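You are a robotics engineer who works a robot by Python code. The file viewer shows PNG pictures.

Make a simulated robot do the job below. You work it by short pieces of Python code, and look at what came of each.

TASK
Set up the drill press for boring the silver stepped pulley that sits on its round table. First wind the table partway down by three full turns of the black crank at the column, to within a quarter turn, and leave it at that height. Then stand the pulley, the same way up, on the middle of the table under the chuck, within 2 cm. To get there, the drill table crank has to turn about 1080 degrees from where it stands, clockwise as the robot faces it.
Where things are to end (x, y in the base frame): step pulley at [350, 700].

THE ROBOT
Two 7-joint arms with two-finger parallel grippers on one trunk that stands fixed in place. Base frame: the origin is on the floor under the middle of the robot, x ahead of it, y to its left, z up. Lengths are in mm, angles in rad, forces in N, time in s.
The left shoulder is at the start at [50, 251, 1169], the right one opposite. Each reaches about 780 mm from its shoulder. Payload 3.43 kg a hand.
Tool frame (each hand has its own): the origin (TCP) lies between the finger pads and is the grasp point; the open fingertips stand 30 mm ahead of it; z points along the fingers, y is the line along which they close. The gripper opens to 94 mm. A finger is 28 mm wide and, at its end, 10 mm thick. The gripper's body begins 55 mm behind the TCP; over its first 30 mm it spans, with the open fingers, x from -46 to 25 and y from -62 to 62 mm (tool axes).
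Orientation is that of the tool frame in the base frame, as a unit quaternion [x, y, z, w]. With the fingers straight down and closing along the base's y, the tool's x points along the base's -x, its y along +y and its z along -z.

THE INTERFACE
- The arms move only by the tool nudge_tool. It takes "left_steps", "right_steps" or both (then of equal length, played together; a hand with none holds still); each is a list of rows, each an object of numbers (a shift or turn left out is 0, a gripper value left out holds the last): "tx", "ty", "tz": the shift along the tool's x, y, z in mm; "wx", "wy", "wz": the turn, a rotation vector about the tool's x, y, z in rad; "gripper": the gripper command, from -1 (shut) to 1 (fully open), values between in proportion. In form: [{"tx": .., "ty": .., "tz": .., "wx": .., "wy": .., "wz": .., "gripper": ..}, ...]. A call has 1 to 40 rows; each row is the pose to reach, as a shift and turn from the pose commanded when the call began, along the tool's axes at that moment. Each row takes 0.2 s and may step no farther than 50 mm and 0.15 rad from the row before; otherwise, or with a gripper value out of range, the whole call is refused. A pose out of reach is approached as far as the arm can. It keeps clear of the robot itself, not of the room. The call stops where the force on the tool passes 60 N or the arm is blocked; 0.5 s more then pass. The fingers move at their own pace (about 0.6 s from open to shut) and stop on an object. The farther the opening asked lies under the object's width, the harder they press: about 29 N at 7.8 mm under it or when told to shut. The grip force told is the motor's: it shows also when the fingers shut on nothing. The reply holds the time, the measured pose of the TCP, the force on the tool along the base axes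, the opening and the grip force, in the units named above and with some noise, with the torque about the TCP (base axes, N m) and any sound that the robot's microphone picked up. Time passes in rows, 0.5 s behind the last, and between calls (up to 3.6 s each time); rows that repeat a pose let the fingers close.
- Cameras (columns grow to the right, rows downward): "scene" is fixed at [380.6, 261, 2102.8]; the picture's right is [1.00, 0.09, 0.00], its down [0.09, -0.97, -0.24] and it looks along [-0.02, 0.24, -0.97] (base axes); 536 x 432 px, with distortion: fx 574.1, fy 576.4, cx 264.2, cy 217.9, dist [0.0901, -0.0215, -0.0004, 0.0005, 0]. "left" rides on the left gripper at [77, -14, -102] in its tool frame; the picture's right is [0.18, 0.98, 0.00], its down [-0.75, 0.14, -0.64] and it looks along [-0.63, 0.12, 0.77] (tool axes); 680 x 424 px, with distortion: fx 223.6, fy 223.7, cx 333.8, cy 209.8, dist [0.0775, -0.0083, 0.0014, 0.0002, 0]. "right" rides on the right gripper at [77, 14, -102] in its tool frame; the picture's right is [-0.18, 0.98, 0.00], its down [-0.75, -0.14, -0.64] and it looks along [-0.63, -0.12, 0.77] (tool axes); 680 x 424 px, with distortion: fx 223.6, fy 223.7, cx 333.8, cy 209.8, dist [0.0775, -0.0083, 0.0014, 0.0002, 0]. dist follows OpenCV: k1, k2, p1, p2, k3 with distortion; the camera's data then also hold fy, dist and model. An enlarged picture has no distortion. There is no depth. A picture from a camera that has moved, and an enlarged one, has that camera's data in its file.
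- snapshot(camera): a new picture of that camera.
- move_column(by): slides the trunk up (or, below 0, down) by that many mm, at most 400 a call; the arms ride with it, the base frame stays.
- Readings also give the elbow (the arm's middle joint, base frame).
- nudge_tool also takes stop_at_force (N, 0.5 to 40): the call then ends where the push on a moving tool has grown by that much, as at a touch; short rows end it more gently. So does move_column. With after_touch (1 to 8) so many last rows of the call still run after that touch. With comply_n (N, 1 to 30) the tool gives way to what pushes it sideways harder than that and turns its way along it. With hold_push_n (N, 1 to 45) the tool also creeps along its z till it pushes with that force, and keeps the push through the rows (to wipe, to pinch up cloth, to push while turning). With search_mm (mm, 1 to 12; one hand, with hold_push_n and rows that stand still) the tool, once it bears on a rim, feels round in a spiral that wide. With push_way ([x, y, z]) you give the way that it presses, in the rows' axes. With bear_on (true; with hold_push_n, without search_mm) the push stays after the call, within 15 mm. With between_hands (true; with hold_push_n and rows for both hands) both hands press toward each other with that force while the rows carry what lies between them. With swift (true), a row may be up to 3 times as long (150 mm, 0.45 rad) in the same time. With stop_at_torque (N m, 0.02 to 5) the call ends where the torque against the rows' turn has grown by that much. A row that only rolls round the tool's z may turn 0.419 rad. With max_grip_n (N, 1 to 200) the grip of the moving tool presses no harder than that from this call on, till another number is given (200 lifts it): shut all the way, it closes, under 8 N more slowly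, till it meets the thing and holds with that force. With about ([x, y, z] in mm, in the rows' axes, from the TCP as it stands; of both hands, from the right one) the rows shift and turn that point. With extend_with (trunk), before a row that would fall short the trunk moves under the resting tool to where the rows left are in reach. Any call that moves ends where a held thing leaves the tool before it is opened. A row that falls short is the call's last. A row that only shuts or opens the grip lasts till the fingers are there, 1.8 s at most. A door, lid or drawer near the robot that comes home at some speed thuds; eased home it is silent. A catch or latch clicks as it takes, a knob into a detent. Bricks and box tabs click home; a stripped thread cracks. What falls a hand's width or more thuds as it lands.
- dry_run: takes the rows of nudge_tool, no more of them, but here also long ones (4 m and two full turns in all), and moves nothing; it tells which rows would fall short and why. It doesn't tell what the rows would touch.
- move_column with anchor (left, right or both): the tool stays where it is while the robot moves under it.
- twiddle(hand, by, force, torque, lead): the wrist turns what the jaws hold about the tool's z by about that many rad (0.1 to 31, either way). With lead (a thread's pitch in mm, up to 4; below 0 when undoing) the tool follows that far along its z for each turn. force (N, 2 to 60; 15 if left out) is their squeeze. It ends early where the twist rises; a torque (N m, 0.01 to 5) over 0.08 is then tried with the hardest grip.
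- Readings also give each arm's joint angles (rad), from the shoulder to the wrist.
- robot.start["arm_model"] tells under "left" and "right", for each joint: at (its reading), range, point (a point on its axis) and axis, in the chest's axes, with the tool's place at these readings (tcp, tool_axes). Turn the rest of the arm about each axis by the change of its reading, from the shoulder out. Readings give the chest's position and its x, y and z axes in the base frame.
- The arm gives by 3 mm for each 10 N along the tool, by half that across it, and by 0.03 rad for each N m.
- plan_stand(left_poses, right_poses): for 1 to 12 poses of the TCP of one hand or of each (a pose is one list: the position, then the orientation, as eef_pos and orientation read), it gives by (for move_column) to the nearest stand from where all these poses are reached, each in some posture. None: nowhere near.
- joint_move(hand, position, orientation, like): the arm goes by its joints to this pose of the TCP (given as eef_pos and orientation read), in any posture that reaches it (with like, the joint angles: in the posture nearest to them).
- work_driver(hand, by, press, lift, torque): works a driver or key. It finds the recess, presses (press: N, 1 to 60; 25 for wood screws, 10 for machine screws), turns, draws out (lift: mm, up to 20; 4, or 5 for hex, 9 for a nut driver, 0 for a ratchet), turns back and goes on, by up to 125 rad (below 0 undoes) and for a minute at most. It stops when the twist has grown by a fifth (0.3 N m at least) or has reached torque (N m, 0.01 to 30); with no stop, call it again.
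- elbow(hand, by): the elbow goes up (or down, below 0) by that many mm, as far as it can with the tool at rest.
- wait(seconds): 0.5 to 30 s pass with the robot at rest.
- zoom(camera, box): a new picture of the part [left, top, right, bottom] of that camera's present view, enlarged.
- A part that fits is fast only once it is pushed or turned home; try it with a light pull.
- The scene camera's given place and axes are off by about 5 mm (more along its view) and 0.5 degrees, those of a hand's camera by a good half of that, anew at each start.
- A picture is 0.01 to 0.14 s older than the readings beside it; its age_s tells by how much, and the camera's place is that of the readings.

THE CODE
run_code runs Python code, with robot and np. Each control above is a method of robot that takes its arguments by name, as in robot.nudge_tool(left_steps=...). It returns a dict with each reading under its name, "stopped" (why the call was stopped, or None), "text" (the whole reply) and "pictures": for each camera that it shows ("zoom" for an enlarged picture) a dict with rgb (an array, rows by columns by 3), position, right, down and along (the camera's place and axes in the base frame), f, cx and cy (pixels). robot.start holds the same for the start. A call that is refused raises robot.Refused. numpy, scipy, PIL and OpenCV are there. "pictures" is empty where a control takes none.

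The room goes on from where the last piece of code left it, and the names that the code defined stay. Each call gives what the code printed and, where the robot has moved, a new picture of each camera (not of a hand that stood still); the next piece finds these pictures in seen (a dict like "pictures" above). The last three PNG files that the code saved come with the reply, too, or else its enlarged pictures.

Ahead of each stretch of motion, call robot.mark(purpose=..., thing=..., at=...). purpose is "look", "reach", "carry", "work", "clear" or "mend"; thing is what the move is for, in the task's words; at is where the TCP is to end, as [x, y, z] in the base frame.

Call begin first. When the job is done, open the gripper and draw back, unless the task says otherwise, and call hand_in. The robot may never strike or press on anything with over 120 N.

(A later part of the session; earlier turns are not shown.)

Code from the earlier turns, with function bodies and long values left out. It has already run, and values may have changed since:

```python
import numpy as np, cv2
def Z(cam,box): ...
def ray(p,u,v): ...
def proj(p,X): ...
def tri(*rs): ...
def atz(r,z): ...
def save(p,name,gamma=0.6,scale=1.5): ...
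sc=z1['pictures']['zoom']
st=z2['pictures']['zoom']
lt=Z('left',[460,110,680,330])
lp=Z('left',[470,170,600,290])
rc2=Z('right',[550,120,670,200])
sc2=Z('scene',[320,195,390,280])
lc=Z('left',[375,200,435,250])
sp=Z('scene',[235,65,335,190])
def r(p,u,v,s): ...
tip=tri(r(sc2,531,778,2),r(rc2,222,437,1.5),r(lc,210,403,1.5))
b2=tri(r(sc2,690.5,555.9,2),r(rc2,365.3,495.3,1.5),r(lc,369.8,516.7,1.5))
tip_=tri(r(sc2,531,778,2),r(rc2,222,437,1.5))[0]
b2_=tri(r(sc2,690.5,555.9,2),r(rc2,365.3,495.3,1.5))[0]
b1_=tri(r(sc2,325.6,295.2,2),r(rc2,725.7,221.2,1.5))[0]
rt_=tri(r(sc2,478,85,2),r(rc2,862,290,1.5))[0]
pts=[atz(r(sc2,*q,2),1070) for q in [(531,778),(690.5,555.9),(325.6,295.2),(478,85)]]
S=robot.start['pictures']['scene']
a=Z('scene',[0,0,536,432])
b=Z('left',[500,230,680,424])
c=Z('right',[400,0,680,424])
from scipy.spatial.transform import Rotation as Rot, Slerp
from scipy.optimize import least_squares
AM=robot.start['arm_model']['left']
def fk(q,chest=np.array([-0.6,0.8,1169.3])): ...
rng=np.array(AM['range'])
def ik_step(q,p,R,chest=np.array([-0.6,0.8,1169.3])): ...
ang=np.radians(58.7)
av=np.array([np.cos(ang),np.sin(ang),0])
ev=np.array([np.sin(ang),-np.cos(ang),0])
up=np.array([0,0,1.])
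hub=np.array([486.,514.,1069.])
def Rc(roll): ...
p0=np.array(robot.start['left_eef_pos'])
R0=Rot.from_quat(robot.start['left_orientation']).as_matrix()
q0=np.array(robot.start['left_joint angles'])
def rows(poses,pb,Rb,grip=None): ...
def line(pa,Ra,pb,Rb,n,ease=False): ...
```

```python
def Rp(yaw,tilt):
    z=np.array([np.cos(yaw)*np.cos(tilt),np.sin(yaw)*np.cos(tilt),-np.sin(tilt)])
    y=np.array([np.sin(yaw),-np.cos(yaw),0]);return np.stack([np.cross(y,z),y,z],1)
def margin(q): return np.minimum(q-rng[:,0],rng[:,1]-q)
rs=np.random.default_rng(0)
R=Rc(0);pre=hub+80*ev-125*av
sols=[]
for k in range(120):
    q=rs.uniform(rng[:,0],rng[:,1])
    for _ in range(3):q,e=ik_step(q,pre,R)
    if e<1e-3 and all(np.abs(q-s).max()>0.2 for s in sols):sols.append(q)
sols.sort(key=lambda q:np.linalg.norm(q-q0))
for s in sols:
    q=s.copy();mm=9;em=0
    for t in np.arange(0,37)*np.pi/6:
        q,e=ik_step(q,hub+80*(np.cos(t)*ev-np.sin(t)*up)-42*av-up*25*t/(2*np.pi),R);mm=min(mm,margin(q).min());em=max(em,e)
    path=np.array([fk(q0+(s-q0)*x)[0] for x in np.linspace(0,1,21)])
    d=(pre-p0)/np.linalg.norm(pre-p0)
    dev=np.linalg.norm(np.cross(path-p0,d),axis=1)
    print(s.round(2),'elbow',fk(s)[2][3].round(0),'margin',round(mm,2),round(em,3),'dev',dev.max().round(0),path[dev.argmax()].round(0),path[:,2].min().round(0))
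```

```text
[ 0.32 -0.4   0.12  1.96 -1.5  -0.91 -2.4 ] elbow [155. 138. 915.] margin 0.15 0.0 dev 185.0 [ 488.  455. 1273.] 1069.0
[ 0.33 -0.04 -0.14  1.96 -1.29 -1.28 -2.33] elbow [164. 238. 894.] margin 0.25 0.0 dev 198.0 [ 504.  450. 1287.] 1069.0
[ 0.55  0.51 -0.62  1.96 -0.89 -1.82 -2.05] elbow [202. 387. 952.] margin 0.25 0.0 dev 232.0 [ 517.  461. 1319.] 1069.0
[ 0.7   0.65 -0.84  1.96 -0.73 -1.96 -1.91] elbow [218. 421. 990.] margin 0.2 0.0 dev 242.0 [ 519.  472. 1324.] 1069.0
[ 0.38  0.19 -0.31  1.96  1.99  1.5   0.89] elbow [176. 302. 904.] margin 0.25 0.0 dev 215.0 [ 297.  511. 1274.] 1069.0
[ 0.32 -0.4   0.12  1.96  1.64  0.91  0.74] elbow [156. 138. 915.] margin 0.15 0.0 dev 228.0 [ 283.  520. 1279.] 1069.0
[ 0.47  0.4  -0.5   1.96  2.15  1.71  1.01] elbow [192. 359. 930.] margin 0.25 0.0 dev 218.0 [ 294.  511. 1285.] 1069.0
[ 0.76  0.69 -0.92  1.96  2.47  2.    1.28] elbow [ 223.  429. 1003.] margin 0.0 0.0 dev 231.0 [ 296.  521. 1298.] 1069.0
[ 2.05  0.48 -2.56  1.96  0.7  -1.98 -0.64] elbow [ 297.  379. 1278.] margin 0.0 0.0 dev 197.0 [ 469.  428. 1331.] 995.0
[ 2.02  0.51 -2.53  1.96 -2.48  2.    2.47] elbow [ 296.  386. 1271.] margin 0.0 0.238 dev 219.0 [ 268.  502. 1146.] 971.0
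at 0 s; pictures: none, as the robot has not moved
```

```python
def atw(rr,w):
    o,d=rr;return o+d*((w-(o-hub)@av)/(d@av))
fh=atw(r(a,487,122,2),-22);k1=atw(r(a,622,345,2),-27);k2=atw(r(a,295,118,2),-27);k3=atw(r(a,413,15,2),-27)
print(fh,k1,k2,k3,[np.linalg.norm(k-fh) for k in (k1,k2,k3)])
def seg(A,B,rad,n=12): return [np.r_[np.array(A,float)+(np.array(B,float)-np.array(A,float))*x,rad] for x in np.linspace(0,1,n)]
colc=hub+95*av
OB={'feed':np.array(seg(fh,k1,14)+seg(fh,k2,14)+seg(fh,k3,14)),
 'col':np.array(seg([*colc[:2],700],[*colc[:2],1500],48,30)),
 'crank':np.array(seg(hub,hub+80*ev,7,5)+seg(hub+80*ev,hub+80*ev-50*av,7,5)),
 'table':np.array([[352+148*np.cos(t),702+148*np.sin(t),1138,12] for t in np.linspace(0,6.28,50)]+[[352,588,1175,40]]),
 'head':np.array([np.r_[(hub+u*ev+30*av)[:2],z,0] for u in np.arange(-300,300,40) for z in np.arange(1380,1700,40)]),
 'chest':np.array([np.r_[(hub+300*ev+w*av)[:2],z,0] for w in np.arange(-480,300,40) for z in np.arange(700,1300,40)]),
 'right':np.array(seg([280,16,1400],[280,16,1556],65)+seg([280,16,1556],[212,-230,1419],55))}
def body(q,chest=np.array([-0.6,0.8,1169.3]),wd=47):
    p,R,P,A=fk(q,chest)
    L=seg(P[1],P[3],55,6)+seg(P[3],P[5],50,6)
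    for t in [(0,0,-190,50),(0,0,-140,48),(-10,30,-85,42),(-10,-30,-85,42),(80,-14,-112,35),(0,wd+5,15,16),(0,-wd-5,15,16),(0,wd+5,-25,18),(0,-wd-5,-25,18)]:
        L.append(np.r_[p+R@np.array(t[:3],float),t[3]])
    return np.array(L)
def clear(qs,**k):
    B=np.vstack([body(q,**k) for q in qs])
    return {n:int((np.linalg.norm(B[:,None,:3]-O[None,:,:3],axis=2)-B[:,None,3]-O[None,:,3]).min()) for n,O in OB.items()}
res=[]
for back in (125,180,230,280):
  for uu in (30,80):
    for yaw in (58.7,40,20):
      for tilt in (0,25):
        for seed in ([0.33,0.1,-0.25,1.96,-1.2,-1.4,-2.3],[0.38,0.19,-0.31,1.96,1.99,1.5,0.89]):
            pe=hub+uu*ev-back*av+up*(back-125)*0.25;Re=Rp(np.radians(yaw),np.radians(tilt))
            s,e=ik_step(np.array(seed),pe,Re)
            if e>1e-3:continue
            qs=[q0+(s-q0)*x for x in np.linspace(0,1,21)]
            path=np.array([fk(q)[0] for q in qs]);d=(pe-p0)/np.linalg.norm(pe-p0)
            dev=np.linalg.norm(np.cross(path-p0,d),axis=1).max()
            Lp=np.linalg.norm(np.diff(path,axis=0),axis=1).sum()+np.linalg.norm(pe-pre)
            res.append((Lp,back,uu,yaw,tilt,s,dev,clear(qs)))
res.sort(key=lambda x:x[0])
for x in res[:60]:print(int(x[0]),x[1:5],x[5].round(2),int(x[6]),x[7])
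```

```text
ol': 107, 'crank': 62, 'table': 32, 'head': 110, 'chest': 162, 'right': 107}
630 (230, 30, 58.7, 0) [ 0.26  0.09 -0.52  2.29  1.75  1.7   0.69] 160 {'feed': 51, 'col': 141, 'crank': 112, 'table': 34, 'head': 114, 'chest': 198, 'right': 107}
633 (280, 30, 58.7, 0) [ 0.27 -0.01 -0.67  2.3   1.58  1.77  0.61] 150 {'feed': 49, 'col': 138, 'crank': 121, 'table': 35, 'head': 114, 'chest': 198, 'right': 107}
637 (125, 30, 58.7, 0) [ 0.22  0.16 -0.18  2.14 -1.15 -1.41 -2.33] 184 {'feed': 18, 'col': 60, 'crank': 21, 'table': 25, 'head': 88, 'chest': 181, 'right': 107}
643 (125, 80, 58.7, 0) [ 0.35  0.1  -0.24  1.96 -1.21 -1.41 -2.29] 205 {'feed': -15, 'col': 30, 'crank': 10, 'table': 3, 'head': 59, 'chest': 148, 'right': 107}
643 (180, 30, 58.7, 0) [ 0.25  0.18 -0.38  2.24  1.9   1.61  0.77] 174 {'feed': 51, 'col': 123, 'crank': 69, 'table': 31, 'head': 113, 'chest': 198, 'right': 107}
654 (230, 30, 58.7, 0) [ 0.21 -0.   -0.46  2.29 -1.44 -1.59 -2.47] 182 {'feed': 47, 'col': 114, 'crank': 65, 'table': 32, 'head': 113, 'chest': 145, 'right': 107}
668 (180, 80, 58.7, 0) [ 0.33  0.01 -0.35  2.05 -1.33 -1.51 -2.35] 201 {'feed': 9, 'col': 71, 'crank': 28, 'table': 12, 'head': 87, 'chest': 146, 'right': 107}
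669 (230, 30, 40, 0) [ 0.13  0.23 -0.46  2.5   2.07  1.52  0.68] 164 {'feed': 68, 'col': 155, 'crank': 108, 'table': 53, 'head': 137, 'chest': 200, 'right': 107}
675 (180, 80, 58.7, 0) [ 0.37  0.11 -0.42  2.05  1.87  1.61  0.82] 197 {'feed': 37, 'col': 99, 'crank': 50, 'table': 15, 'head': 94, 'chest': 149, 'right': 107}
677 (280, 80, 40, 0) [ 0.21 -0.04 -0.61  2.35 -1.3  -1.49 -2.54] 161 {'feed': 52, 'col': 132, 'crank': 75, 'table': 36, 'head': 117, 'chest': 114, 'right': 107}
677 (230, 80, 58.7, 0) [ 0.37  0.03 -0.54  2.1   1.75  1.69  0.75] 184 {'feed': 40, 'col': 121, 'crank': 79, 'table': 18, 'head': 95, 'chest': 148, 'right': 107}
683 (125, 80, 58.7, 0) [ 0.38  0.19 -0.31  1.96  1.99  1.5   0.89] 215 {'feed': 19, 'col': 56, 'crank': 0, 'table': -3, 'head': 85, 'chest': 148, 'right': 107}
686 (230, 30, 40, 25) [ 0.37 -0.09 -0.27  2.51 -0.9  -1.87 -2.92] 199 {'feed': 62, 'col': 125, 'crank': 107, 'table': 55, 'head': 127, 'chest': 193, 'right': 107}
688 (125, 30, 58.7, 0) [ 0.25  0.26 -0.24  2.14  2.04  1.51  0.85] 193 {'feed': 43, 'col': 80, 'crank': 33, 'table': -3, 'head': 105, 'chest': 198, 'right': 107}
691 (180, 30, 40, 0) [ 0.1   0.33 -0.28  2.43  2.24  1.41  0.76] 180 {'feed': 67, 'col': 115, 'crank': 75, 'table': 40, 'head': 137, 'chest': 201, 'right': 107}
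692 (280, 80, 58.7, 0) [ 0.38 -0.07 -0.66  2.11  1.61  1.77  0.68] 176 {'feed': 39, 'col': 120, 'crank': 100, 'table': 17, 'head': 97, 'chest': 148, 'right': 107}
695 (180, 30, 40, 25) [ 0.36  0.02 -0.09  2.45 -0.68 -1.78 -2.87] 206 {'feed': 20, 'col': 88, 'crank': 70, 'table': 54, 'head': 90, 'chest': 201, 'right': 107}
707 (230, 80, 40, 0) [ 0.25  0.15 -0.5   2.32  2.05  1.51  0.7 ] 187 {'feed': 54, 'col': 129, 'crank': 79, 'table': 39, 'head': 119, 'chest': 150, 'right': 107}
709 (125, 80, 20, 25) [ 0.36  0.29  0.08  2.27 -0.05 -1.56 -2.85] 223 {'feed': -14, 'col': 25, 'crank': 22, 'table': 46, 'head': 38, 'chest': 155, 'right': 104}
710 (180, 80, 40, 25) [ 0.44 -0.05 -0.15  2.27 -0.75 -1.72 -2.81] 223 {'feed': 16, 'col': 59, 'crank': 63, 'table': 37, 'head': 67, 'chest': 151, 'right': 107}
710 (125, 80, 40, 25) [ 0.45  0.06 -0.02  2.17 -0.59 -1.62 -2.77] 234 {'feed': -14, 'col': 22, 'crank': 34, 'table': 32, 'head': 32, 'chest': 150, 'right': 107}
711 (280, 80, 40, 0) [ 0.28  0.05 -0.66  2.35  1.89  1.6   0.63] 177 {'feed': 52, 'col': 143, 'crank': 114, 'table': 38, 'head': 120, 'chest': 150, 'right': 107}
713 (180, 80, 20, 25) [ 0.38  0.16 -0.04  2.4  -0.22 -1.7  -2.88] 212 {'feed': 21, 'col': 66, 'crank': 52, 'table': 55, 'head': 74, 'chest': 155, 'right': 107}
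713 (180, 80, 40, 0) [ 0.24  0.25 -0.36  2.26  2.19  1.4   0.77] 201 {'feed': 50, 'col': 95, 'crank': 48, 'table': 25, 'head': 118, 'chest': 151, 'right': 107}
713 (230, 80, 58.7, 0) [ 0.33 -0.06 -0.48  2.1  -1.45 -1.59 -2.41] 207 {'feed': 25, 'col': 82, 'crank': 35, 'table': 15, 'head': 94, 'chest': 131, 'right': 107}
718 (230, 80, 20, 25) [ 0.41  0.04 -0.18  2.49 -0.41 -1.82 -2.92] 205 {'feed': 53, 'col': 100, 'crank': 91, 'table': 58, 'head': 104, 'chest': 155, 'right': 107}
719 (230, 80, 40, 25) [ 0.44 -0.15 -0.29  2.33 -0.93 -1.8  -2.84] 218 {'feed': 36, 'col': 95, 'crank': 95, 'table': 39, 'head': 98, 'chest': 150, 'right': 107}
721 (280, 30, 58.7, 25) [ 0.43 -0.28 -0.49  2.33  1.69  1.96  0.33] 194 {'feed': 55, 'col': 144, 'crank': 136, 'table': 36, 'head': 114, 'chest': 198, 'right': 107}
722 (180, 30, 58.7, 25) [ 0.43 -0.12 -0.16  2.27 -1.09 -1.8  -2.74] 229 {'feed': 9, 'col': 72, 'crank': 54, 'table': 37, 'head': 70, 'chest': 198, 'right': 107}
722 (230, 30, 58.7, 25) [ 0.42 -0.21 -0.31  2.32 -1.27 -1.87 -2.78] 226 {'feed': 35, 'col': 104, 'crank': 87, 'table': 36, 'head': 103, 'chest': 188, 'right': 107}
726 (125, 80, 40, 0) [ 0.24  0.34 -0.24  2.16  2.31  1.28  0.85] 220 {'feed': 29, 'col': 50, 'crank': 10, 'table': 11, 'head': 96, 'chest': 150, 'right': 107}
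729 (280, 30, 58.7, 0) [ 0.21 -0.09 -0.63  2.3  -1.61 -1.66 -2.53] 196 {'feed': 45, 'col': 113, 'crank': 59, 'table': 31, 'head': 112, 'chest': 127, 'right': 107}
731 (125, 30, 40, 25) [ 0.35  0.13  0.06  2.33 -0.49 -1.67 -2.82] 218 {'feed': -8, 'col': 49, 'crank': 26, 'table': 40, 'head': 53, 'chest': 200, 'right': 107}
735 (230, 30, 58.7, 25) [ 0.44 -0.15 -0.33  2.32  1.9   1.93  0.38] 212 {'feed': 59, 'col': 149, 'crank': 110, 'table': 32, 'head': 114, 'chest': 198, 'right': 107}
740 (125, 30, 40, 0) [ 0.08  0.42 -0.14  2.32  2.38  1.28  0.85] 200 {'feed': 54, 'col': 71, 'crank': 31, 'table': 18, 'head': 101, 'chest': 200, 'right': 107}
740 (125, 30, 20, 25) [ 0.24  0.36  0.21  2.4   0.08 -1.58 -2.86] 209 {'feed': 0, 'col': 47, 'crank': 40, 'table': 46, 'head': 57, 'chest': 205, 'right': 94}
746 (280, 80, 40, 25) [ 0.44 -0.25 -0.46  2.35 -1.12 -1.88 -2.86] 221 {'feed': 48, 'col': 121, 'crank': 96, 'table': 40, 'head': 115, 'chest': 148, 'right': 107}
750 (280, 30, 58.7, 25) [ 0.42 -0.31 -0.47  2.33 -1.46 -1.93 -2.82] 233 {'feed': 45, 'col': 109, 'crank': 91, 'table': 35, 'head': 114, 'chest': 165, 'right': 107}
755 (125, 30, 58.7, 25) [ 0.45 -0.01 -0.02  2.17 -0.92 -1.71 -2.69] 239 {'feed': -16, 'col': 40, 'crank': 10, 'table': 31, 'head': 35, 'chest': 198, 'right': 107}
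757 (125, 80, 58.7, 25) [ 0.54 -0.07 -0.07  1.99 -0.98 -1.68 -2.6 ] 262 {'feed': -29, 'col': 6, 'crank': 20, 'table': 14, 'head': 15, 'chest': 148, 'right': 107}
761 (180, 30, 58.7, 25) [ 0.45 -0.04 -0.2   2.27  2.1   1.87  0.44] 231 {'feed': 60, 'col': 126, 'crank': 68, 'table': -1, 'head': 114, 'chest': 198, 'right': 107}
764 (180, 80, 58.7, 25) [ 0.52 -0.16 -0.19  2.08 -1.12 -1.77 -2.64] 254 {'feed': -15, 'col': 32, 'crank': 45, 'table': 21, 'head': 38, 'chest': 149, 'right': 107}
783 (230, 80, 58.7, 25) [ 0.53 -0.19 -0.35  2.12  1.92  1.91  0.49] 232 {'feed': 48, 'col': 127, 'crank': 76, 'table': 13, 'head': 96, 'chest': 149, 'right': 107}
784 (280, 80, 58.7, 25) [ 0.51 -0.3  -0.47  2.14  1.75  1.96  0.45] 219 {'feed': 46, 'col': 124, 'crank': 108, 'table': 23, 'head': 95, 'chest': 148, 'right': 107}
785 (230, 80, 58.7, 25) [ 0.51 -0.24 -0.32  2.12 -1.26 -1.85 -2.67] 254 {'feed': 0, 'col': 61, 'crank': 61, 'table': 20, 'head': 63, 'chest': 149, 'right': 107}
787 (230, 80, 20, 0) [ 0.13  0.36 -0.36  2.5   2.48  1.29  0.69] 200 {'feed': 68, 'col': 112, 'crank': 80, 'table': 54, 'head': 134, 'chest': 154, 'right': 107}
791 (280, 80, 58.7, 0) [ 0.33 -0.14 -0.61  2.11 -1.58 -1.67 -2.46] 227 {'feed': 25, 'col': 83, 'crank': 31, 'table': 16, 'head': 96, 'chest': 114, 'right': 107}
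793 (180, 80, 58.7, 25) [ 0.54 -0.08 -0.24  2.08  2.08  1.84  0.54] 249 {'feed': 44, 'col': 99, 'crank': 45, 'table': -6, 'head': 94, 'chest': 149, 'right': 107}
794 (180, 80, 20, 0) [ 0.1   0.47 -0.21  2.4   2.62  1.16  0.77] 214 {'feed': 43, 'col': 75, 'crank': 46, 'table': 45, 'head': 99, 'chest': 154, 'right': 107}
at 0 s; pictures: none, as the robot has not moved
```

```python
print(fh,k1,k2,k3,[np.linalg.norm(k-fh) for k in (k1,k2,k3)])
print('start clearance',clear([q0]))
def evals(s):
    pe,Re,_,_=fk(s)
    qs=[q0+(s-q0)*x for x in np.linspace(0,1,13)]
    path=np.array([fk(q)[0] for q in qs]);d=(pe-p0)/np.linalg.norm(pe-p0)
    dev=np.linalg.norm(np.cross(path-p0,d),axis=1).max()
    Lp=np.linalg.norm(np.diff(path,axis=0),axis=1).sum()+np.linalg.norm(pe-pre)
    cl=clear(qs);rot=Rot.from_matrix(Re.T@Rc(0)).magnitude()
    cost=Lp+100*rot+5*sum(max(0,68-v) for v in cl.values())+3*max(0,dev-170)+2000*max(0,0.15-margin(s).min())
    return cost,Lp,dev,cl,pe,rot
best=[]
for seed in ([0.21,0.,-0.46,2.29,-1.44,-1.59,-2.47],[0.26,0.09,-0.52,2.29,1.75,1.7,0.69]):
    s=np.array(seed);cb=evals(s)
    for it in range(500):
        s2=s+rs.normal(size=7)*0.06*(rs.random(7)<0.6)
        c2=evals(s2)
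        if c2[0]<cb[0]:s,cb=s2,c2
    best.append(s);print(s.round(2),cb,fk(s)[1].T.round(2),fk(s)[2][3])
```

```text
[ 327.52   584.61  1509.017] [ 421.778  521.449 1328.199] [ 171.182  673.813 1327.989] [ 290.987  600.971 1581.327] [np.float64(213.46938992941253), np.float64(255.28393572375037), np.float64(82.65024615988465)]
start clearance {'feed': 228, 'col': 340, 'crank': 407, 'table': 297, 'head': 295, 'chest': 356, 'right': 107}
[ 0.13  0.91 -0.16  2.36 -0.6  -0.77 -1.95] (np.float64(579.1329092284948), np.float64(473.8106589962572), np.float64(65.70763222427513), {'feed': 79, 'col': 160, 'crank': 114, 'table': 67, 'head': 152, 'chest': 155, 'right': 107}, array([ 469.326,  326.592, 1175.435]), 1.0032225023223764) [[-0.36 -0.14  0.92]
 [ 0.12 -0.99 -0.11]
 [ 0.92  0.07  0.37]] [ 92.633 484.41  987.521]
[ 0.22  0.84 -0.54  2.36  1.27  1.46  0.9 ] (np.float64(627.5091470197021), np.float64(472.46823093863713), np.float64(54.17199416118803), {'feed': 68, 'col': 163, 'crank': 155, 'table': 60, 'head': 139, 'chest': 270, 'right': 107}, array([ 317.962,  321.335, 1227.994]), 1.1504091608106504) [[-0.32 -0.85  0.42]
 [ 0.93 -0.37 -0.04]
 [ 0.18  0.37  0.91]] [110.969 466.577 971.569]
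at 0 s; pictures: none, as the robot has not moved
```

```python
obs=[[(610,575,sp,2),(705,760,sp,2)],[(337,121,a,2),(292,117,a,2)],[(437,55,a,2),(413,12,a,2)]]
def star(x):
    h=x[:3];out=[]
    for i in range(3):
        ph=x[3]+i*2*np.pi/3
        d=np.cos(x[4])*(np.cos(ph)*ev-np.sin(ph)*up)-np.sin(x[4])*av
        out.append([h+d*x[5],h+d*x[6]])
    return out
obs[0][1]=(728,755,sp,2)
def f(x):
    e=[]
    for o,s in zip(obs,star(x)):
        for (u,v,p,scl),X in zip(o,s):
            oo,d=r(p,u,v,scl);e+=list(np.cross(X-oo,d))
    e+=list(star(x)[0][0]-np.array([395.9,539.5,1375.5]))
    return e
o=least_squares(f,[335,600,1470,1.0,0.1,120,170]);print(o.x,np.abs(o.fun).max(),star(o.x))
fh=o.x[:3];ks=[s[1] for s in star(o.x)]
OB['feed']=np.array(sum([seg(fh,k,14) for k in ks],[]))
def evals(s):
    pe,Re,_,_=fk(s)
    qs=[q0+(s-q0)*x for x in np.linspace(0,1,13)]
    path=np.array([fk(q)[0] for q in qs]);d=(pe-p0)/np.linalg.norm(pe-p0)
    dev=np.linalg.norm(np.cross(path-p0,d),axis=1).max()
    Lp=np.linalg.norm(np.diff(path,axis=0),axis=1).sum()+np.linalg.norm(pe-pre)
    cl=clear(qs);rot=Rot.from_matrix(Re.T@Rc(0)).magnitude()
    cost=Lp+220*rot+5*sum(max(0,60-v) for v in cl.values())+3*max(0,dev-170)+2000*max(0,0.15-margin(s).min())+1500*max(0,s[1]-0.35)
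    return cost,Lp,dev,cl,pe,rot
best=[]
for seed in ([0.21,0.,-0.46,2.29,-1.44,-1.59,-2.47],[0.26,0.09,-0.52,2.29,1.75,1.7,0.69]):
    s=np.array(seed);cb=evals(s)
    for it in range(500):
        s2=s+rs.normal(size=7)*0.05*(rs.random(7)<0.6)
        c2=evals(s2)
        if c2[0]<cb[0]:s,cb=s2,c2
    best.append(s);print(s.round(2),cb,fk(s)[1].T.round(2),fk(s)[2][3])
```

```text
[ 317.071  617.168 1435.607    0.509    0.209  126.785  172.169] 2.3116549073249075 [[array([ 395.944,  538.458, 1375.123]), array([ 424.177,  510.283, 1353.472])], [array([ 212.4  ,  650.055, 1372.071]), array([ 174.931,  661.827, 1349.328])], [array([ 301.913,  595.63 , 1559.626]), array([ 296.487,  587.92 , 1604.02 ])]]
[ 0.27  0.17 -0.28  2.36 -1.11 -1.34 -2.53] (np.float64(644.2341868948529), np.float64(540.5187649747982), np.float64(128.42317847724695), {'feed': 63, 'col': 142, 'crank': 110, 'table': 51, 'head': 130, 'chest': 162, 'right': 107}, array([ 427.543,  342.489, 1150.173]), 0.2668882814547944) [[-0.11 -0.12  0.99]
 [ 0.73 -0.68 -0.  ]
 [ 0.67  0.72  0.17]] [146.752 297.998 891.143]
[ 0.22  0.26 -0.36  2.36  1.76  1.57  0.73] (np.float64(686.4197975418745), np.float64(593.2074291912044), np.float64(136.01659906790042), {'feed': 65, 'col': 156, 'crank': 119, 'table': 51, 'head': 130, 'chest': 239, 'right': 107}, array([ 374.98 ,  366.153, 1133.357]), 0.21914712886668236) [[-0.12 -0.16  0.98]
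 [ 0.89 -0.45  0.03]
 [ 0.43  0.88  0.2 ]] [130.282 322.584 891.027]
at 0 s; pictures: none, as the robot has not moved
```

```python
for s in best:
    q=s.copy();pe,Re,_,_=fk(s);mm=np.ones(7)*9
    for p,Rr in line(pe,Re,pre,Rc(0),5):q,e=ik_step(q,p,Rr)
    for t in np.arange(0,37)*np.pi/6:
        p=hub+80*(np.cos(t)*ev-np.sin(t)*up)-42*av-up*20*t/(2*np.pi)
        q,e=ik_step(q,p,Rc(0));mm=np.minimum(mm,margin(q))
    print('crank margins',mm.round(2))
    qc=q.copy()
    for yaw in (50,65,80):
        for tilt in (10,25,40):
            q=qc.copy();Rg=Rp(np.radians(yaw),np.radians(tilt));g=np.array([352,588,1125.]);em=0
            P=line(p,Rc(0),p-60*av,Rc(0),2)+line(p-60*av,Rc(0),g-100*Rg[:,2],Rg,6)+line(g-100*Rg[:,2],Rg,g,Rg,3)+line(g,Rg,np.array([350,700,1135.]),Rg,3)
            mm=np.ones(7)*9
            for pp,Rr in P:q,e=ik_step(q,pp,Rr);em=max(em,e);mm=np.minimum(mm,margin(q))
            print(yaw,tilt,mm.round(2),round(em,3),fk(q)[2][3].round(0))
```

```text
crank margins [0.99 0.59 2.2  0.25 1.75 0.47 0.54]
50 10 [0.97 0.78 1.65 0.   1.82 0.36 0.29] 0.292 [ 34. 475. 972.]
50 25 [1.   0.78 1.65 0.   1.82 0.   0.24] 0.08 [  40.  507. 1016.]
50 40 [0.6  0.78 1.35 0.08 1.82 0.   0.  ] 0.24 [  19.  540. 1100.]
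65 10 [1.29 0.78 1.84 0.   1.82 0.16 0.33] 0.103 [ 96. 451. 952.]
65 25 [1.45 0.78 1.84 0.03 1.82 0.   0.  ] 0.121 [171. 437. 969.]
65 40 [1.49 0.7  1.91 0.18 1.82 0.   0.  ] 0.432 [ 191.  459. 1008.]
80 10 [1.43 0.78 2.02 0.15 1.82 0.06 0.36] 0.0 [131. 446. 958.]
80 25 [1.5  0.66 1.92 0.23 1.82 0.   0.  ] 0.0 [216. 407. 976.]
80 40 [1.51 0.56 1.93 0.31 1.78 0.   0.  ] 0.215 [ 247.  416. 1017.]
crank margins [0.99 0.68 2.11 0.25 0.36 0.4  1.56]
50 10 [0.68 0.   0.57 0.   0.   0.29 0.67] 0.289 [ 270.  337. 1351.]
50 25 [1.34 0.45 1.46 0.   0.   0.   1.75] 0.08 [ 298.  349. 1036.]
50 40 [1.47 0.39 1.49 0.08 0.07 0.   1.75] 0.0 [ 318.  358. 1095.]
65 10 [1.22 0.78 1.72 0.   0.   0.06 1.75] 0.101 [192. 375. 938.]
65 25 [1.47 0.64 1.74 0.04 0.07 0.   1.75] 0.0 [234. 386. 977.]
65 40 [1.52 0.46 1.66 0.18 0.3  0.   1.75] 0.0 [ 299.  366. 1051.]
80 10 [1.41 0.86 2.03 0.15 0.2  0.02 1.75] 0.0 [127. 451. 961.]
80 25 [1.54 0.65 1.92 0.23 0.3  0.   1.75] 0.0 [219. 403. 976.]
80 40 [1.55 0.49 1.79 0.31 0.47 0.   1.75] 0.0 [ 287.  374. 1036.]
at 0 s; pictures: none, as the robot has not moved
```

```python
s=best[0];pe,Re,_,_=fk(s)
robot.mark(purpose='reach',thing='black crank',at=[float(x) for x in hub+80*ev-42*av])
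res=robot.joint_move(hand='left',position=[float(x) for x in pe],orientation=[float(x) for x in Rot.from_matrix(Re).as_quat()],like=[float(x) for x in s])
print(res['text']);print(pe,Rot.from_matrix(Re).as_quat())
cmd_p,cmd_R=pe.copy(),Re.copy()
```

```text
Traceback (most recent call last):
  File "code11", line 4, in <module>
    res=robot.joint_move(hand='left',position=[float(x) for x in pe],orientation=[float(x) for x in Rot.from_matrix(Re).as_quat()],like=[float(x) for x in s])
Refused: it found no way there; nothing moved
at 0 s; pictures: scene
```

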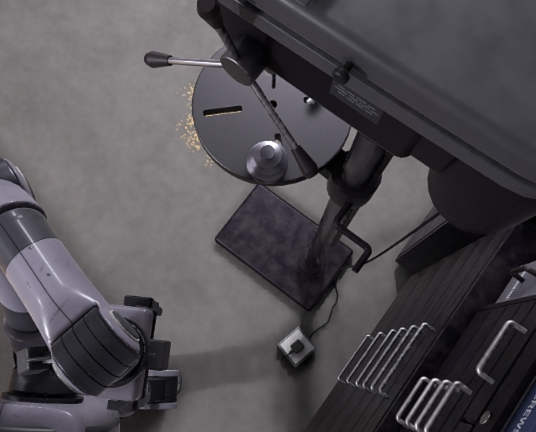

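```python
for s in best:
    print(s)
    for x in np.linspace(0,1,9):
        q=q0+(s-q0)*x;p,R,P,A=fk(q)
        print(p.round(0),'z',R[:,2].round(2),'x',R[:,0].round(2),'wrist',P[5].round(0),'elbow',P[3].round(0),clear([q]))
    pe,Re,_,_=fk(s)
    print(robot.plan_stand(left_poses=[[float(x) for x in np.r_[pe,Rot.from_matrix(Re).as_quat()]]])['text'])
```

```text
[ 0.271  0.174 -0.281  2.363 -1.106 -1.339 -2.533]
[ 226.  256. 1366.] z [-0.  0. -1.] x [-1. -0.  0.] wrist [ 226.  256. 1556.] elbow [  32.  418. 1417.] {'feed': 222, 'col': 340, 'crank': 407, 'table': 297, 'head': 295, 'chest': 356, 'right': 107}
[ 300.  280. 1340.] z [ 0.26 -0.41 -0.87] x [-0.97 -0.13 -0.22] wrist [ 251.  358. 1506.] elbow [  38.  483. 1358.] {'feed': 156, 'col': 263, 'crank': 320, 'table': 244, 'head': 235, 'chest': 302, 'right': 137}
[ 369.  301. 1323.] z [ 0.48 -0.68 -0.56] x [-0.87 -0.34 -0.34] wrist [ 277.  430. 1428.] elbow [  48.  528. 1282.] {'feed': 99, 'col': 201, 'crank': 253, 'table': 181, 'head': 161, 'chest': 262, 'right': 181}
[ 424.  320. 1309.] z [ 0.65 -0.75 -0.14] x [-0.74 -0.59 -0.31] wrist [ 301.  462. 1337.] elbow [  63.  549. 1197.] {'feed': 63, 'col': 159, 'crank': 209, 'table': 106, 'head': 125, 'chest': 224, 'right': 235}
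[ 463.  338. 1295.] z [ 0.75 -0.61  0.25] x [-0.6  -0.79 -0.14] wrist [ 321.  455. 1246.] elbow [  81.  543. 1111.] {'feed': 68, 'col': 142, 'crank': 164, 'table': 51, 'head': 148, 'chest': 184, 'right': 257}
[ 481.  354. 1275.] z [ 0.78 -0.32  0.54] x [-0.46 -0.88  0.15] wrist [ 333.  414. 1172.] elbow [ 101.  511. 1030.] {'feed': 94, 'col': 143, 'crank': 123, 'table': 66, 'head': 155, 'chest': 165, 'right': 255}
[ 479.  364. 1246.] z [0.76 0.08 0.64] x [-0.33 -0.8   0.49] wrist [ 335.  349. 1123.] elbow [120. 456. 963.] {'feed': 108, 'col': 148, 'crank': 110, 'table': 131, 'head': 157, 'chest': 162, 'right': 243}
[ 461.  363. 1204.] z [0.72 0.47 0.51] x [-0.22 -0.54  0.81] wrist [ 324.  274. 1106.] elbow [136. 383. 916.] {'feed': 134, 'col': 148, 'crank': 129, 'table': 151, 'head': 197, 'chest': 175, 'right': 228}
[ 428.  342. 1150.] z [0.67 0.72 0.17] x [-0.11 -0.12  0.99] wrist [ 300.  206. 1118.] elbow [147. 298. 891.] {'feed': 205, 'col': 183, 'crank': 126, 'table': 141, 'head': 275, 'chest': 191, 'right': 214}
by: 0.0
[ 0.218  0.263 -0.36   2.363  1.757  1.574  0.728]
[ 226.  256. 1366.] z [-0.  0. -1.] x [-1. -0.  0.] wrist [ 226.  256. 1556.] elbow [  32.  418. 1417.] {'feed': 222, 'col': 340, 'crank': 407, 'table': 297, 'head': 295, 'chest': 356, 'right': 107}
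[ 208.  275. 1339.] z [-0.25 -0.43 -0.87] x [-0.9  -0.22  0.37] wrist [ 256.  356. 1504.] elbow [  39.  481. 1360.] {'feed': 157, 'col': 269, 'crank': 404, 'table': 253, 'head': 234, 'chest': 367, 'right': 141}
[ 190.  291. 1330.] z [-0.49 -0.71 -0.5 ] x [-0.59 -0.15  0.8 ] wrist [ 283.  427. 1425.] elbow [  49.  526. 1288.] {'feed': 100, 'col': 205, 'crank': 361, 'table': 185, 'head': 160, 'chest': 375, 'right': 163}
[ 181.  317. 1332.] z [-0.67 -0.75  0.01] x [-0.08  0.08  0.99] wrist [ 307.  459. 1331.] elbow [  62.  548. 1206.] {'feed': 62, 'col': 167, 'crank': 264, 'table': 105, 'head': 127, 'chest': 375, 'right': 191}
[ 188.  360. 1330.] z [-0.73 -0.49  0.49] x [0.45 0.2  0.87] wrist [ 325.  452. 1238.] elbow [  78.  545. 1122.] {'feed': 96, 'col': 156, 'crank': 183, 'table': 51, 'head': 169, 'chest': 355, 'right': 228}
[ 215.  408. 1307.] z [-0.63 -0.02  0.78] x [0.78 0.   0.63] wrist [ 335.  411. 1159.] elbow [  94.  518. 1042.] {'feed': 112, 'col': 174, 'crank': 147, 'table': 66, 'head': 196, 'chest': 321, 'right': 275}
[ 262.  439. 1257.] z [-0.37  0.49  0.79] x [ 0.73 -0.37  0.58] wrist [ 333.  345. 1107.] elbow [109. 469. 974.] {'feed': 137, 'col': 198, 'crank': 159, 'table': 82, 'head': 183, 'chest': 289, 'right': 281}
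[ 321.  429. 1190.] z [0.01 0.84 0.55] x [ 0.34 -0.52  0.78] wrist [ 319.  270. 1086.] elbow [121. 402. 922.] {'feed': 158, 'col': 156, 'crank': 152, 'table': 82, 'head': 228, 'chest': 266, 'right': 246}
[ 375.  366. 1133.] z [0.43 0.88 0.2 ] x [-0.12 -0.16  0.98] wrist [ 292.  199. 1096.] elbow [130. 323. 891.] {'feed': 229, 'col': 198, 'crank': 119, 'table': 124, 'head': 295, 'chest': 239, 'right': 224}
by: 0.0
at 0 s; pictures: scene
```

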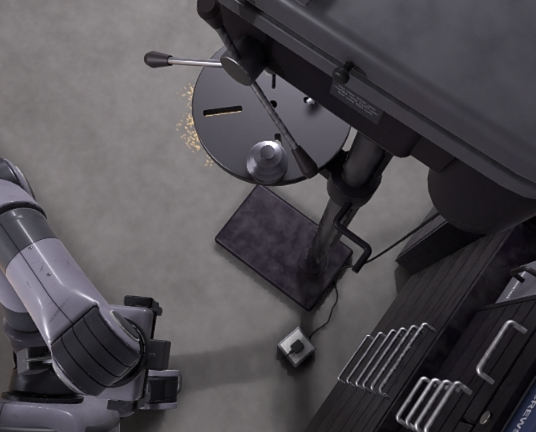

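```python
cands=[[0.15,0.35,-0.2,2.25,-1.0,-1.2,-2.3],[0.05,0.45,-0.2,2.25,-0.8,-0.95,-2.15],[0.13,0.7,-0.2,2.3,-0.7,-0.95,-2.05],[0.0,0.4,-0.3,2.1,-0.9,-0.9,-2.2]]
for s in cands:
    s=np.array(s);cb=evals(s);print(s,cb,fk(s)[1][:,2])
    if min(cb[3].values())<45: print('skipped');continue
    pe,Re,_,_=fk(s)
    try:
        res=robot.joint_move(hand='left',position=[float(x) for x in pe],orientation=[float(x) for x in Rot.from_matrix(Re).as_quat()],like=[float(x) for x in s])
        print(res['text']);print(pe,Rot.from_matrix(Re).as_quat());cmd_p,cmd_R=pe.copy(),Re.copy();break
    except robot.Refused as ex: print('refused',ex)
```

```text
[ 0.15  0.35 -0.2   2.25 -1.   -1.2  -2.3 ] (np.float64(762.0544698280595), np.float64(539.014228329899), np.float64(135.40103019943606), {'feed': 53, 'col': 102, 'crank': 68, 'table': 37, 'head': 120, 'chest': 163, 'right': 107}, array([ 456.731,  376.022, 1100.784]), 0.33200109771891134) [0.724 0.667 0.179]
skipped
[ 0.05  0.45 -0.2   2.25 -0.8  -0.95 -2.15] (np.float64(1011.5774580087286), np.float64(509.25814127294734), np.float64(113.3315714427921), {'feed': 56, 'col': 122, 'crank': 44, 'table': 37, 'head': 122, 'chest': 145, 'right': 107}, array([ 478.989,  340.123, 1070.5  ]), 0.6241787124353697) [0.902 0.403 0.156]
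skipped
[ 0.13  0.7  -0.2   2.3  -0.7  -0.95 -2.05] (np.float64(1219.558216643771), np.float64(490.88115927699283), np.float64(94.66330861466163), {'feed': 66, 'col': 129, 'crank': 67, 'table': 52, 'head': 135, 'chest': 151, 'right': 107}, array([ 478.759,  351.409, 1131.808]), 0.7439866243944462) [0.906 0.313 0.284]
refused it found no way there; nothing moved
[ 0.   0.4 -0.3  2.1 -0.9 -0.9 -2.2] (np.float64(1436.8831527554598), np.float64(674.9251585669211), np.float64(143.27411076587313), {'feed': 44, 'col': 97, 'crank': 13, 'table': 15, 'head': 110, 'chest': 124, 'right': 107}, array([492.125, 312.047, 988.826]), 0.6679908826751763) [0.929 0.368 0.04 ]
skipped
at 0 s; pictures: scene
```

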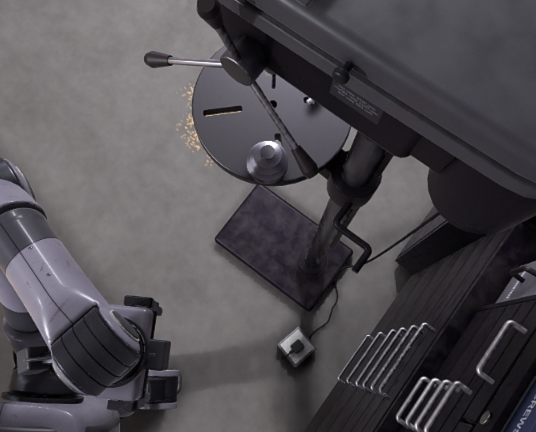

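```python
s=best[0]
P=[fk(q0+(s-q0)*x)[:2] for x in np.linspace(0,1,21)[1:]]
P+=line(P[-1][0],P[-1][1],pre,Rc(0),3)
P+=[(hub+80*(np.cos(t)*ev-np.sin(t)*up)-42*av-up*50*t/(2*np.pi),Rc(0)) for t in np.arange(0,17)*np.pi/4]
q=q0.copy()
for i,(p,Rr) in enumerate(P):
    q,e=ik_step(q,p,Rr)
    if i%2==0:print(i,q.round(2),round(e,3),fk(q)[2][3].round(0),clear([q]))
d=robot.dry_run(left_steps=rows(P,p0,R0));print(d.keys(),d['text'])
print(sum(Rot.from_matrix(P[i][1].T@P[i+1][1]).magnitude() for i in range(len(P)-1)))
```

```text
0 [ 0.13  2.38  0.71  1.69 -0.43  1.85 -2.42] 0.0 [  35.  447. 1394.] {'feed': 190, 'col': 308, 'crank': 371, 'table': 272, 'head': 270, 'chest': 333, 'right': 122}
2 [ 0.12  2.13  0.64  1.76 -0.52  1.52 -2.41] 0.0 [  45.  497. 1339.] {'feed': 141, 'col': 249, 'crank': 305, 'table': 232, 'head': 218, 'chest': 293, 'right': 144}
4 [ 0.11  1.89  0.58  1.83 -0.61  1.2  -2.41] 0.0 [  55.  531. 1274.] {'feed': 99, 'col': 201, 'crank': 253, 'table': 171, 'head': 161, 'chest': 262, 'right': 181}
6 [ 0.07  1.67  0.52  1.9  -0.68  0.86 -2.43] 0.0 [  64.  547. 1208.] {'feed': 64, 'col': 165, 'crank': 216, 'table': 117, 'head': 127, 'chest': 233, 'right': 224}
8 [ 0.01  1.5   0.44  1.98 -0.61  0.47 -2.55] 0.0 [  68.  549. 1157.] {'feed': 67, 'col': 146, 'crank': 186, 'table': 71, 'head': 141, 'chest': 198, 'right': 254}
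10 [ 0.18  1.27  0.18  2.05 -0.47  0.14 -2.77] 0.0 [  84.  538. 1091.] {'feed': 75, 'col': 142, 'crank': 145, 'table': 46, 'head': 153, 'chest': 174, 'right': 258}
12 [ 0.23  0.93  0.11  2.12 -0.56 -0.13 -2.82] 0.0 [ 109.  492. 1002.] {'feed': 103, 'col': 145, 'crank': 118, 'table': 79, 'head': 153, 'chest': 163, 'right': 253}
14 [ 0.24  0.56  0.08  2.19 -0.71 -0.35 -2.85] 0.0 [130. 410. 930.] {'feed': 108, 'col': 148, 'crank': 110, 'table': 131, 'head': 157, 'chest': 162, 'right': 243}
16 [ 0.24  0.18  0.06  2.26 -0.9  -0.54 -2.84] 0.0 [138. 306. 890.] {'feed': 125, 'col': 146, 'crank': 123, 'table': 146, 'head': 185, 'chest': 172, 'right': 231}
18 [ 0.21 -0.15 -0.01  2.33 -1.1  -0.76 -2.78] 0.0 [131. 207. 886.] {'feed': 173, 'col': 165, 'crank': 127, 'table': 139, 'head': 240, 'chest': 184, 'right': 219}
20 [ 0.22 -0.28 -0.04  2.24 -1.29 -0.94 -2.61] 0.0 [131. 168. 895.] {'feed': 226, 'col': 168, 'crank': 96, 'table': 139, 'head': 289, 'chest': 178, 'right': 236}
22 [ 0.31 -0.3   0.04  1.96 -1.44 -1.02 -2.39] 0.0 [156. 166. 904.] {'feed': 261, 'col': 143, 'crank': 56, 'table': 151, 'head': 318, 'chest': 148, 'right': 281}
24 [ 0.31 -0.13  0.23  1.78 -1.33 -0.85 -2.21] 0.0 [157. 217. 893.] {'feed': 258, 'col': 58, 'crank': 45, 'table': 136, 'head': 312, 'chest': 172, 'right': 282}
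26 [ 0.03 -0.05  0.37  2.07 -1.04 -0.78 -2.33] 0.0 [ 76. 243. 872.] {'feed': 255, 'col': 58, 'crank': 57, 'table': 102, 'head': 322, 'chest': 284, 'right': 282}
28 [ 0.22  0.06  0.33  2.23 -0.82 -1.05 -2.67] 0.0 [132. 278. 884.] {'feed': 166, 'col': 58, 'crank': 14, 'table': 16, 'head': 241, 'chest': 285, 'right': 282}
30 [ 0.42 -0.04  0.15  1.89 -1.15 -1.04 -2.45] 0.0 [189. 243. 906.] {'feed': 195, 'col': 58, 'crank': 7, 'table': 85, 'head': 250, 'chest': 171, 'right': 282}
32 [ 0.23 -0.02  0.13  1.67 -1.37 -0.93 -1.98] 0.0 [137. 249. 884.] {'feed': 302, 'col': 58, 'crank': 73, 'table': 178, 'head': 355, 'chest': 171, 'right': 282}
34 [-0.08  0.06  0.28  1.95 -1.18 -0.83 -2.01] 0.0 [ 46. 275. 872.] {'feed': 302, 'col': 58, 'crank': 105, 'table': 130, 'head': 366, 'chest': 284, 'right': 282}
36 [ 0.06  0.14  0.27  2.17 -0.9  -1.03 -2.4 ] 0.0 [ 86. 299. 877.] {'feed': 209, 'col': 58, 'crank': 13, 'table': 66, 'head': 280, 'chest': 284, 'right': 282}
38 [ 0.32  0.05  0.08  1.82 -1.18 -1.06 -2.24] 0.0 [161. 267. 893.] {'feed': 235, 'col': 58, 'crank': 23, 'table': 117, 'head': 290, 'chest': 171, 'right': 282}
dict_keys(['stopped', 'text', 'left hand would fall short', 'pictures']) left hand would fall short: row 17, 18, 19, 20, 21, 22, 23, 24, 25, 26, 27, 28, 29, 30, 31, 32, 33, 34, 35, 36, 37, 38, 39, 40 (row 17: joint 6, 7 at its end (1 is at the shoulder); short by 7.0 mm and 2.618 rad; another posture of the arm reaches the last pose; with extend_with the robot looks for a place from which the rows are in reach)
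3.9158882037291156
at 0 s; pictures: scene
```

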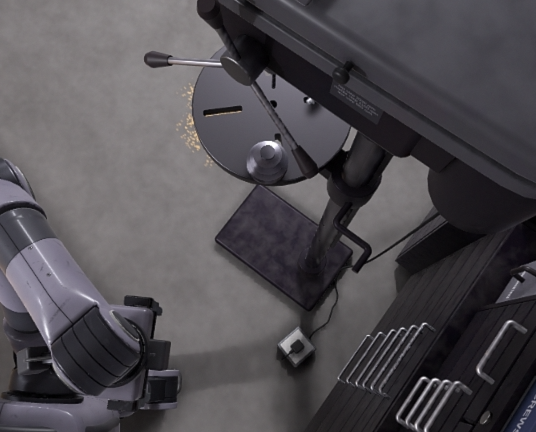

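```python
def rows(poses,pb,Rb,grip=None):
    out=[];wl=np.zeros(3)
    for i,(p,R) in enumerate(poses):
        t=Rb.T@(p-pb);w=Rot.from_matrix(Rb.T@R).as_rotvec();n=np.linalg.norm(w)
        if n>1e-6:
            w2=w-2*np.pi*w/n
            if np.linalg.norm(w2-wl)<np.linalg.norm(w-wl):w=w2
        wl=w
        d=dict(tx=float(t[0]),ty=float(t[1]),tz=float(t[2]),wx=float(w[0]),wy=float(w[1]),wz=float(w[2]))
        if grip is not None:
            g=grip[i] if hasattr(grip,'__len__') else grip
            if g is not None:d['gripper']=float(g)
        out.append(d)
    return out
def sl(Ra,Rb,x): return Ra@Rot.from_rotvec(x*Rot.from_matrix(Ra.T@Rb).as_rotvec()).as_matrix()
def bez(ps,Rs,x):
    ps=list(ps);Rs=list(Rs)
    while len(ps)>1: ps=[a_+(b_-a_)*x for a_,b_ in zip(ps,ps[1:])]
    while len(Rs)>1: Rs=[sl(a_,b_,x) for a_,b_ in zip(Rs,Rs[1:])]
    return ps[0],Rs[0]
circ=[(hub+80*(np.cos(t)*ev-np.sin(t)*up)-42*av-up*50*t/(2*np.pi),Rc(0)) for t in np.arange(0,17)*np.pi/4]
print('joint arc',robot.dry_run(left_steps=rows(P,p0,R0))['text'])
Rdir=sl(R0,Rc(0),0.5);Rj=fk(q0+(best[0]-q0)*0.5)[1]
opts={}
for k in (0.6,0.9,1.2,1.5,1.8):
  for pm in ([400,300,1290],[440,300,1200]):
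    Rm=sl(Rdir,Rj,k);PP=[bez([p0,np.array(pm,float),pre],[R0,Rm,Rc(0)],x) for x in np.linspace(0,1,21)[1:]]
    q=q0.copy();em=0;qs=[]
    for p,Rr in PP:q,e=ik_step(q,p,Rr);em=max(em,e);qs.append(q)
    L=sum(Rot.from_matrix(a_[1].T@b_[1]).magnitude() for a_,b_ in zip([(p0,R0)]+PP,PP))
    opts[(k,pm[0])]=(np.array(pm,float),Rm)
    print(k,pm,round(L,2),q.round(2),round(em,3),fk(q)[2][3].round(0),clear(qs));print('   ',robot.dry_run(left_steps=rows(PP+circ,p0,R0))['text'][:260])
```

```text
joint arc every row is in reach
0.6 [400, 300, 1290] 2.79 [-1.06  2.57  0.38  2.01 -2.23  1.95 -3.  ] 0.756 [ 279.  408. 1278.] {'feed': 121, 'col': 90, 'crank': 31, 'table': 118, 'head': 177, 'chest': 141, 'right': 113}
    left hand would fall short: row 12, 13, 14, 15, 16, 17, 18, 19, 20, 21, 22, 23, 24, 25, 26, 27, 28, 29, 30, 31, 32, 33, 34, 35, 36, 37 (row 12: joint 6, 7 at its end (1 is at the shoulder); short by 14.0 mm and 0.105 rad; another posture of the arm reaches the
0.6 [440, 300, 1200] 2.79 [-1.06  2.57  0.38  2.01 -2.23  1.95 -3.  ] 0.756 [ 279.  408. 1278.] {'feed': 109, 'col': 90, 'crank': 28, 'table': 110, 'head': 174, 'chest': 132, 'right': 113}
    left hand would fall short: row 12, 13, 14, 15, 16, 17, 18, 19, 20, 21, 22, 23, 24, 25, 26, 27, 28, 29, 30, 31, 32, 33, 34, 35, 36, 37 (row 12: joint 6, 7 at its end (1 is at the shoulder); short by 9.0 mm and 0.07 rad; another posture of the arm reaches the l
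0.9 [400, 300, 1290] 3.94 [ 0.32 -0.4   0.12  1.96 -1.5  -0.91 -2.4 ] 0.447 [155. 138. 915.] {'feed': 126, 'col': 124, 'crank': 56, 'table': 85, 'head': 199, 'chest': 148, 'right': 116}
    every row is in reach
0.9 [440, 300, 1200] 3.94 [ 0.32 -0.4   0.12  1.96 -1.5  -0.91 -2.4 ] 0.427 [155. 138. 915.] {'feed': 128, 'col': 118, 'crank': 47, 'table': 84, 'head': 197, 'chest': 148, 'right': 116}
    every row is in reach
1.2 [400, 300, 1290] 3.94 [ 0.32 -0.4   0.12  1.96 -1.5  -0.91 -2.4 ] 0.464 [155. 138. 915.] {'feed': 133, 'col': 142, 'crank': 56, 'table': 80, 'head': 203, 'chest': 148, 'right': 116}
    left hand would fall short: row 9, 10, 11, 12, 13, 14, 15, 16, 17, 18, 19, 20, 21, 22, 23, 24, 25, 26, 27, 28, 29, 30, 31, 32, 33, 34, 35, 36, 37 (row 9: joint 4 at its end (1 is at the shoulder); short by 9.0 mm and 0.105 rad; another posture of the arm reach
1.2 [440, 300, 1200] 3.94 [ 0.32 -0.4   0.12  1.96 -1.5  -0.91 -2.4 ] 0.435 [156. 138. 915.] {'feed': 135, 'col': 133, 'crank': 56, 'table': 85, 'head': 214, 'chest': 148, 'right': 117}
    left hand would fall short: row 9, 10, 11, 12, 13, 14, 15, 16, 17, 18, 19, 20, 21, 22, 23, 24, 25, 26, 27, 28, 29, 30, 31, 32, 33, 34, 35, 36, 37 (row 9: joint 4 at its end (1 is at the shoulder); short by 10.0 mm and 0.105 rad; another posture of the arm reac
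1.5 [400, 300, 1290] 2.72 [-1.06  2.57  0.38  2.01 -2.23  1.95 -3.  ] 0.846 [ 279.  408. 1278.] {'feed': 123, 'col': 90, 'crank': 38, 'table': 110, 'head': 192, 'chest': 183, 'right': 81}
    left hand would fall short: row 1, 2, 3, 4, 5, 6, 7, 8, 9, 10, 11, 12, 13, 14, 15, 16, 17, 18, 19, 20, 21, 22, 23, 24, 25, 26, 27, 28, 29, 30, 31, 32, 33, 34, 35, 36, 37 (row 1: joint 2, 6 at its end (1 is at the shoulder); short by 15.0 mm and 0.227 rad; anot
1.5 [440, 300, 1200] 2.72 [-1.06  2.57  0.38  2.01 -2.23  1.95 -3.  ] 0.823 [ 279.  408. 1278.] {'feed': 123, 'col': 90, 'crank': 38, 'table': 113, 'head': 193, 'chest': 169, 'right': 85}
    left hand would fall short: row 1, 2, 3, 4, 5, 6, 7, 8, 9, 10, 11, 12, 13, 14, 15, 16, 17, 18, 19, 20, 21, 22, 23, 24, 25, 26, 27, 28, 29, 30, 31, 32, 33, 34, 35, 36, 37 (row 1: joint 2, 6 at its end (1 is at the shoulder); short by 19.0 mm and 0.209 rad; anot
1.8 [400, 300, 1290] 2.46 [-1.06  2.57  0.38  2.01 -2.23  1.95 -3.  ] 0.756 [ 279.  408. 1278.] {'feed': 123, 'col': 90, 'crank': 38, 'table': 114, 'head': 193, 'chest': 164, 'right': 88}
    left hand would fall short: row 1, 2, 3, 4, 5, 6, 7, 8, 9, 10, 11, 12, 13, 14, 15, 16, 17, 18, 19, 20, 21, 22, 23, 24, 25, 26, 27, 28, 29, 30, 31, 32, 33, 34, 35, 36, 37 (row 1: joint 2, 6 at its end (1 is at the shoulder); short by 11.0 mm and 0.122 rad; anot
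1.8 [440, 300, 1200] 2.46 [-1.06  2.57  0.38  2.01 -2.23  1.95 -3.  ] 0.756 [ 279.  408. 1278.] {'feed': 123, 'col': 90, 'crank': 38, 'table': 115, 'head': 193, 'chest': 150, 'right': 90}
    left hand would fall short: row 1, 2, 3, 4, 5, 6, 7, 8, 9, 10, 11, 12, 13, 14, 15, 16, 17, 18, 19, 20, 21, 22, 23, 24, 25, 26, 27, 28, 29, 30, 31, 32, 33, 34, 35, 36, 37 (row 1: joint 2, 6 at its end (1 is at the shoulder); short by 13.0 mm and 0.105 rad; anot
at 0 s; pictures: scene
```

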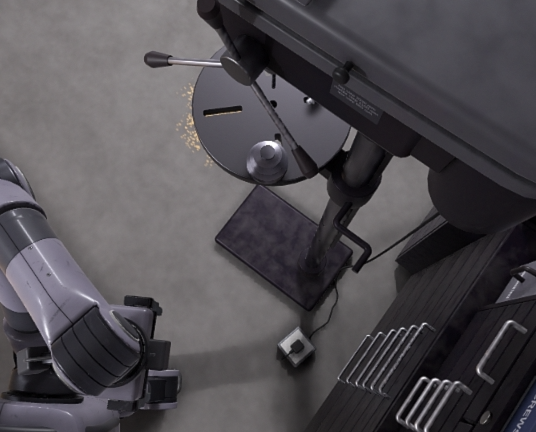

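```python
w=Rot.from_matrix(R0.T@Rc(0)).as_rotvec();w=w-2*np.pi*w/np.linalg.norm(w)
pre=hub+80*ev-115*av
paths={}
for name,c1,c2 in (('A',[400,310,1320],[470,330,1230]),('B',[420,320,1320],[500,350,1290]),('C',[400,320,1290],[450,330,1180])):
    xs=np.linspace(0,1,29)[1:]
    PP=[(bez([p0,np.array(c1,float),np.array(c2,float),pre],[R0],x)[0],R0@Rot.from_rotvec(w*x).as_matrix()) for x in xs]
    q=q0.copy();em=0;qs=[]
    for p,Rr in PP:q,e=ik_step(q,p,Rr);em=max(em,e);qs.append(q)
    paths[name]=PP
    print(name,q.round(2),round(em,3),np.abs(np.diff(qs,axis=0)).max(0).round(2),fk(q)[2][3].round(0),clear(qs));print('   ',robot.dry_run(left_steps=rows(PP+circ[:10],p0,R0))['text'][:260])
s=best[0];pe,Re,_,_=fk(s);dw=Rot.from_matrix(Rc(0)@Re.T).as_rotvec()
PP=[]
for x in np.linspace(0,1,31)[1:]:
    p,Rr,_,_=fk(q0+(s-q0)*x);PP.append((p+(pre-pe)*x**3,Rot.from_rotvec(dw*x**3).as_matrix()@Rr))
paths['J']=PP
q=q0.copy();em=0;qs=[]
for p,Rr in PP:q,e=ik_step(q,p,Rr);em=max(em,e);qs.append(q)
print('J',q.round(2),round(em,3),np.abs(np.diff(qs,axis=0)).max(0).round(2),fk(q)[2][3].round(0),clear(qs));print('   ',robot.dry_run(left_steps=rows(PP+circ[:10],p0,R0))['text'][:260])
W=np.array([[d['wx'],d['wy'],d['wz']] for d in rows(PP,p0,R0)]);print(np.linalg.norm(np.diff(W,axis=0),axis=1).round(3))
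```

```text
A [-1.15  2.57  0.67  1.95  0.58 -2.01 -0.74] 0.008 [0.19 0.41 0.13 0.08 0.54 0.53 0.46] [ 290.  404. 1259.] {'feed': 120, 'col': 131, 'crank': 47, 'table': 116, 'head': 186, 'chest': 148, 'right': 115}
    left hand would fall short: row 30, 31, 37, 38 (row 30: joint 1, 2 at its end (1 is at the shoulder); short by 20.0 mm and 0.0 rad; another posture of the arm reaches the last pose; with extend_with the robot looks for a place from which the rows are in reach)
B [-1.15  2.57  0.67  1.95  0.58 -2.01 -0.74] 0.008 [0.13 0.24 0.12 0.08 0.42 0.35 0.26] [ 290.  404. 1259.] {'feed': 98, 'col': 130, 'crank': 47, 'table': 116, 'head': 163, 'chest': 148, 'right': 115}
    left hand would fall short: row 30, 31, 37, 38 (row 30: joint 1, 2 at its end (1 is at the shoulder); short by 20.0 mm and 0.0 rad; another posture of the arm reaches the last pose; with extend_with the robot looks for a place from which the rows are in reach)
C [ 0.35 -0.4   0.15  1.94 -1.48 -0.88 -2.41] 0.9 [2.51 1.13 2.7  0.18 1.48 0.92 1.17] [162. 139. 917.] {'feed': 90, 'col': 73, 'crank': 49, 'table': 55, 'head': 150, 'chest': 148, 'right': 116}
    left hand would fall short: row 18, 19, 20, 21, 22, 23, 24, 25, 26, 27, 28, 29, 30, 31, 32, 33, 34, 35, 36, 37, 38 (row 18: joint 4, 5 at its end (1 is at the shoulder); short by 13.0 mm and 0.14 rad; another posture of the arm reaches the last pose; with exte
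J [ 0.34 -0.37  0.13  1.94 -1.47 -0.92 -2.41] 0.0 [0.09 0.17 0.13 0.03 0.14 0.15 0.11] [161. 147. 914.] {'feed': 62, 'col': 114, 'crank': 47, 'table': 43, 'head': 125, 'chest': 144, 'right': 118}
    every row is in reach
[0.137 0.135 0.134 0.132 0.131 0.13  0.129 0.128 0.127 0.127 0.127 0.127
 0.127 0.128 0.129 0.131 0.132 0.134 0.137 0.14  0.144 0.149 0.155 0.161
 0.169 0.178 0.189 0.203 0.219]
at 0 s; pictures: scene
```

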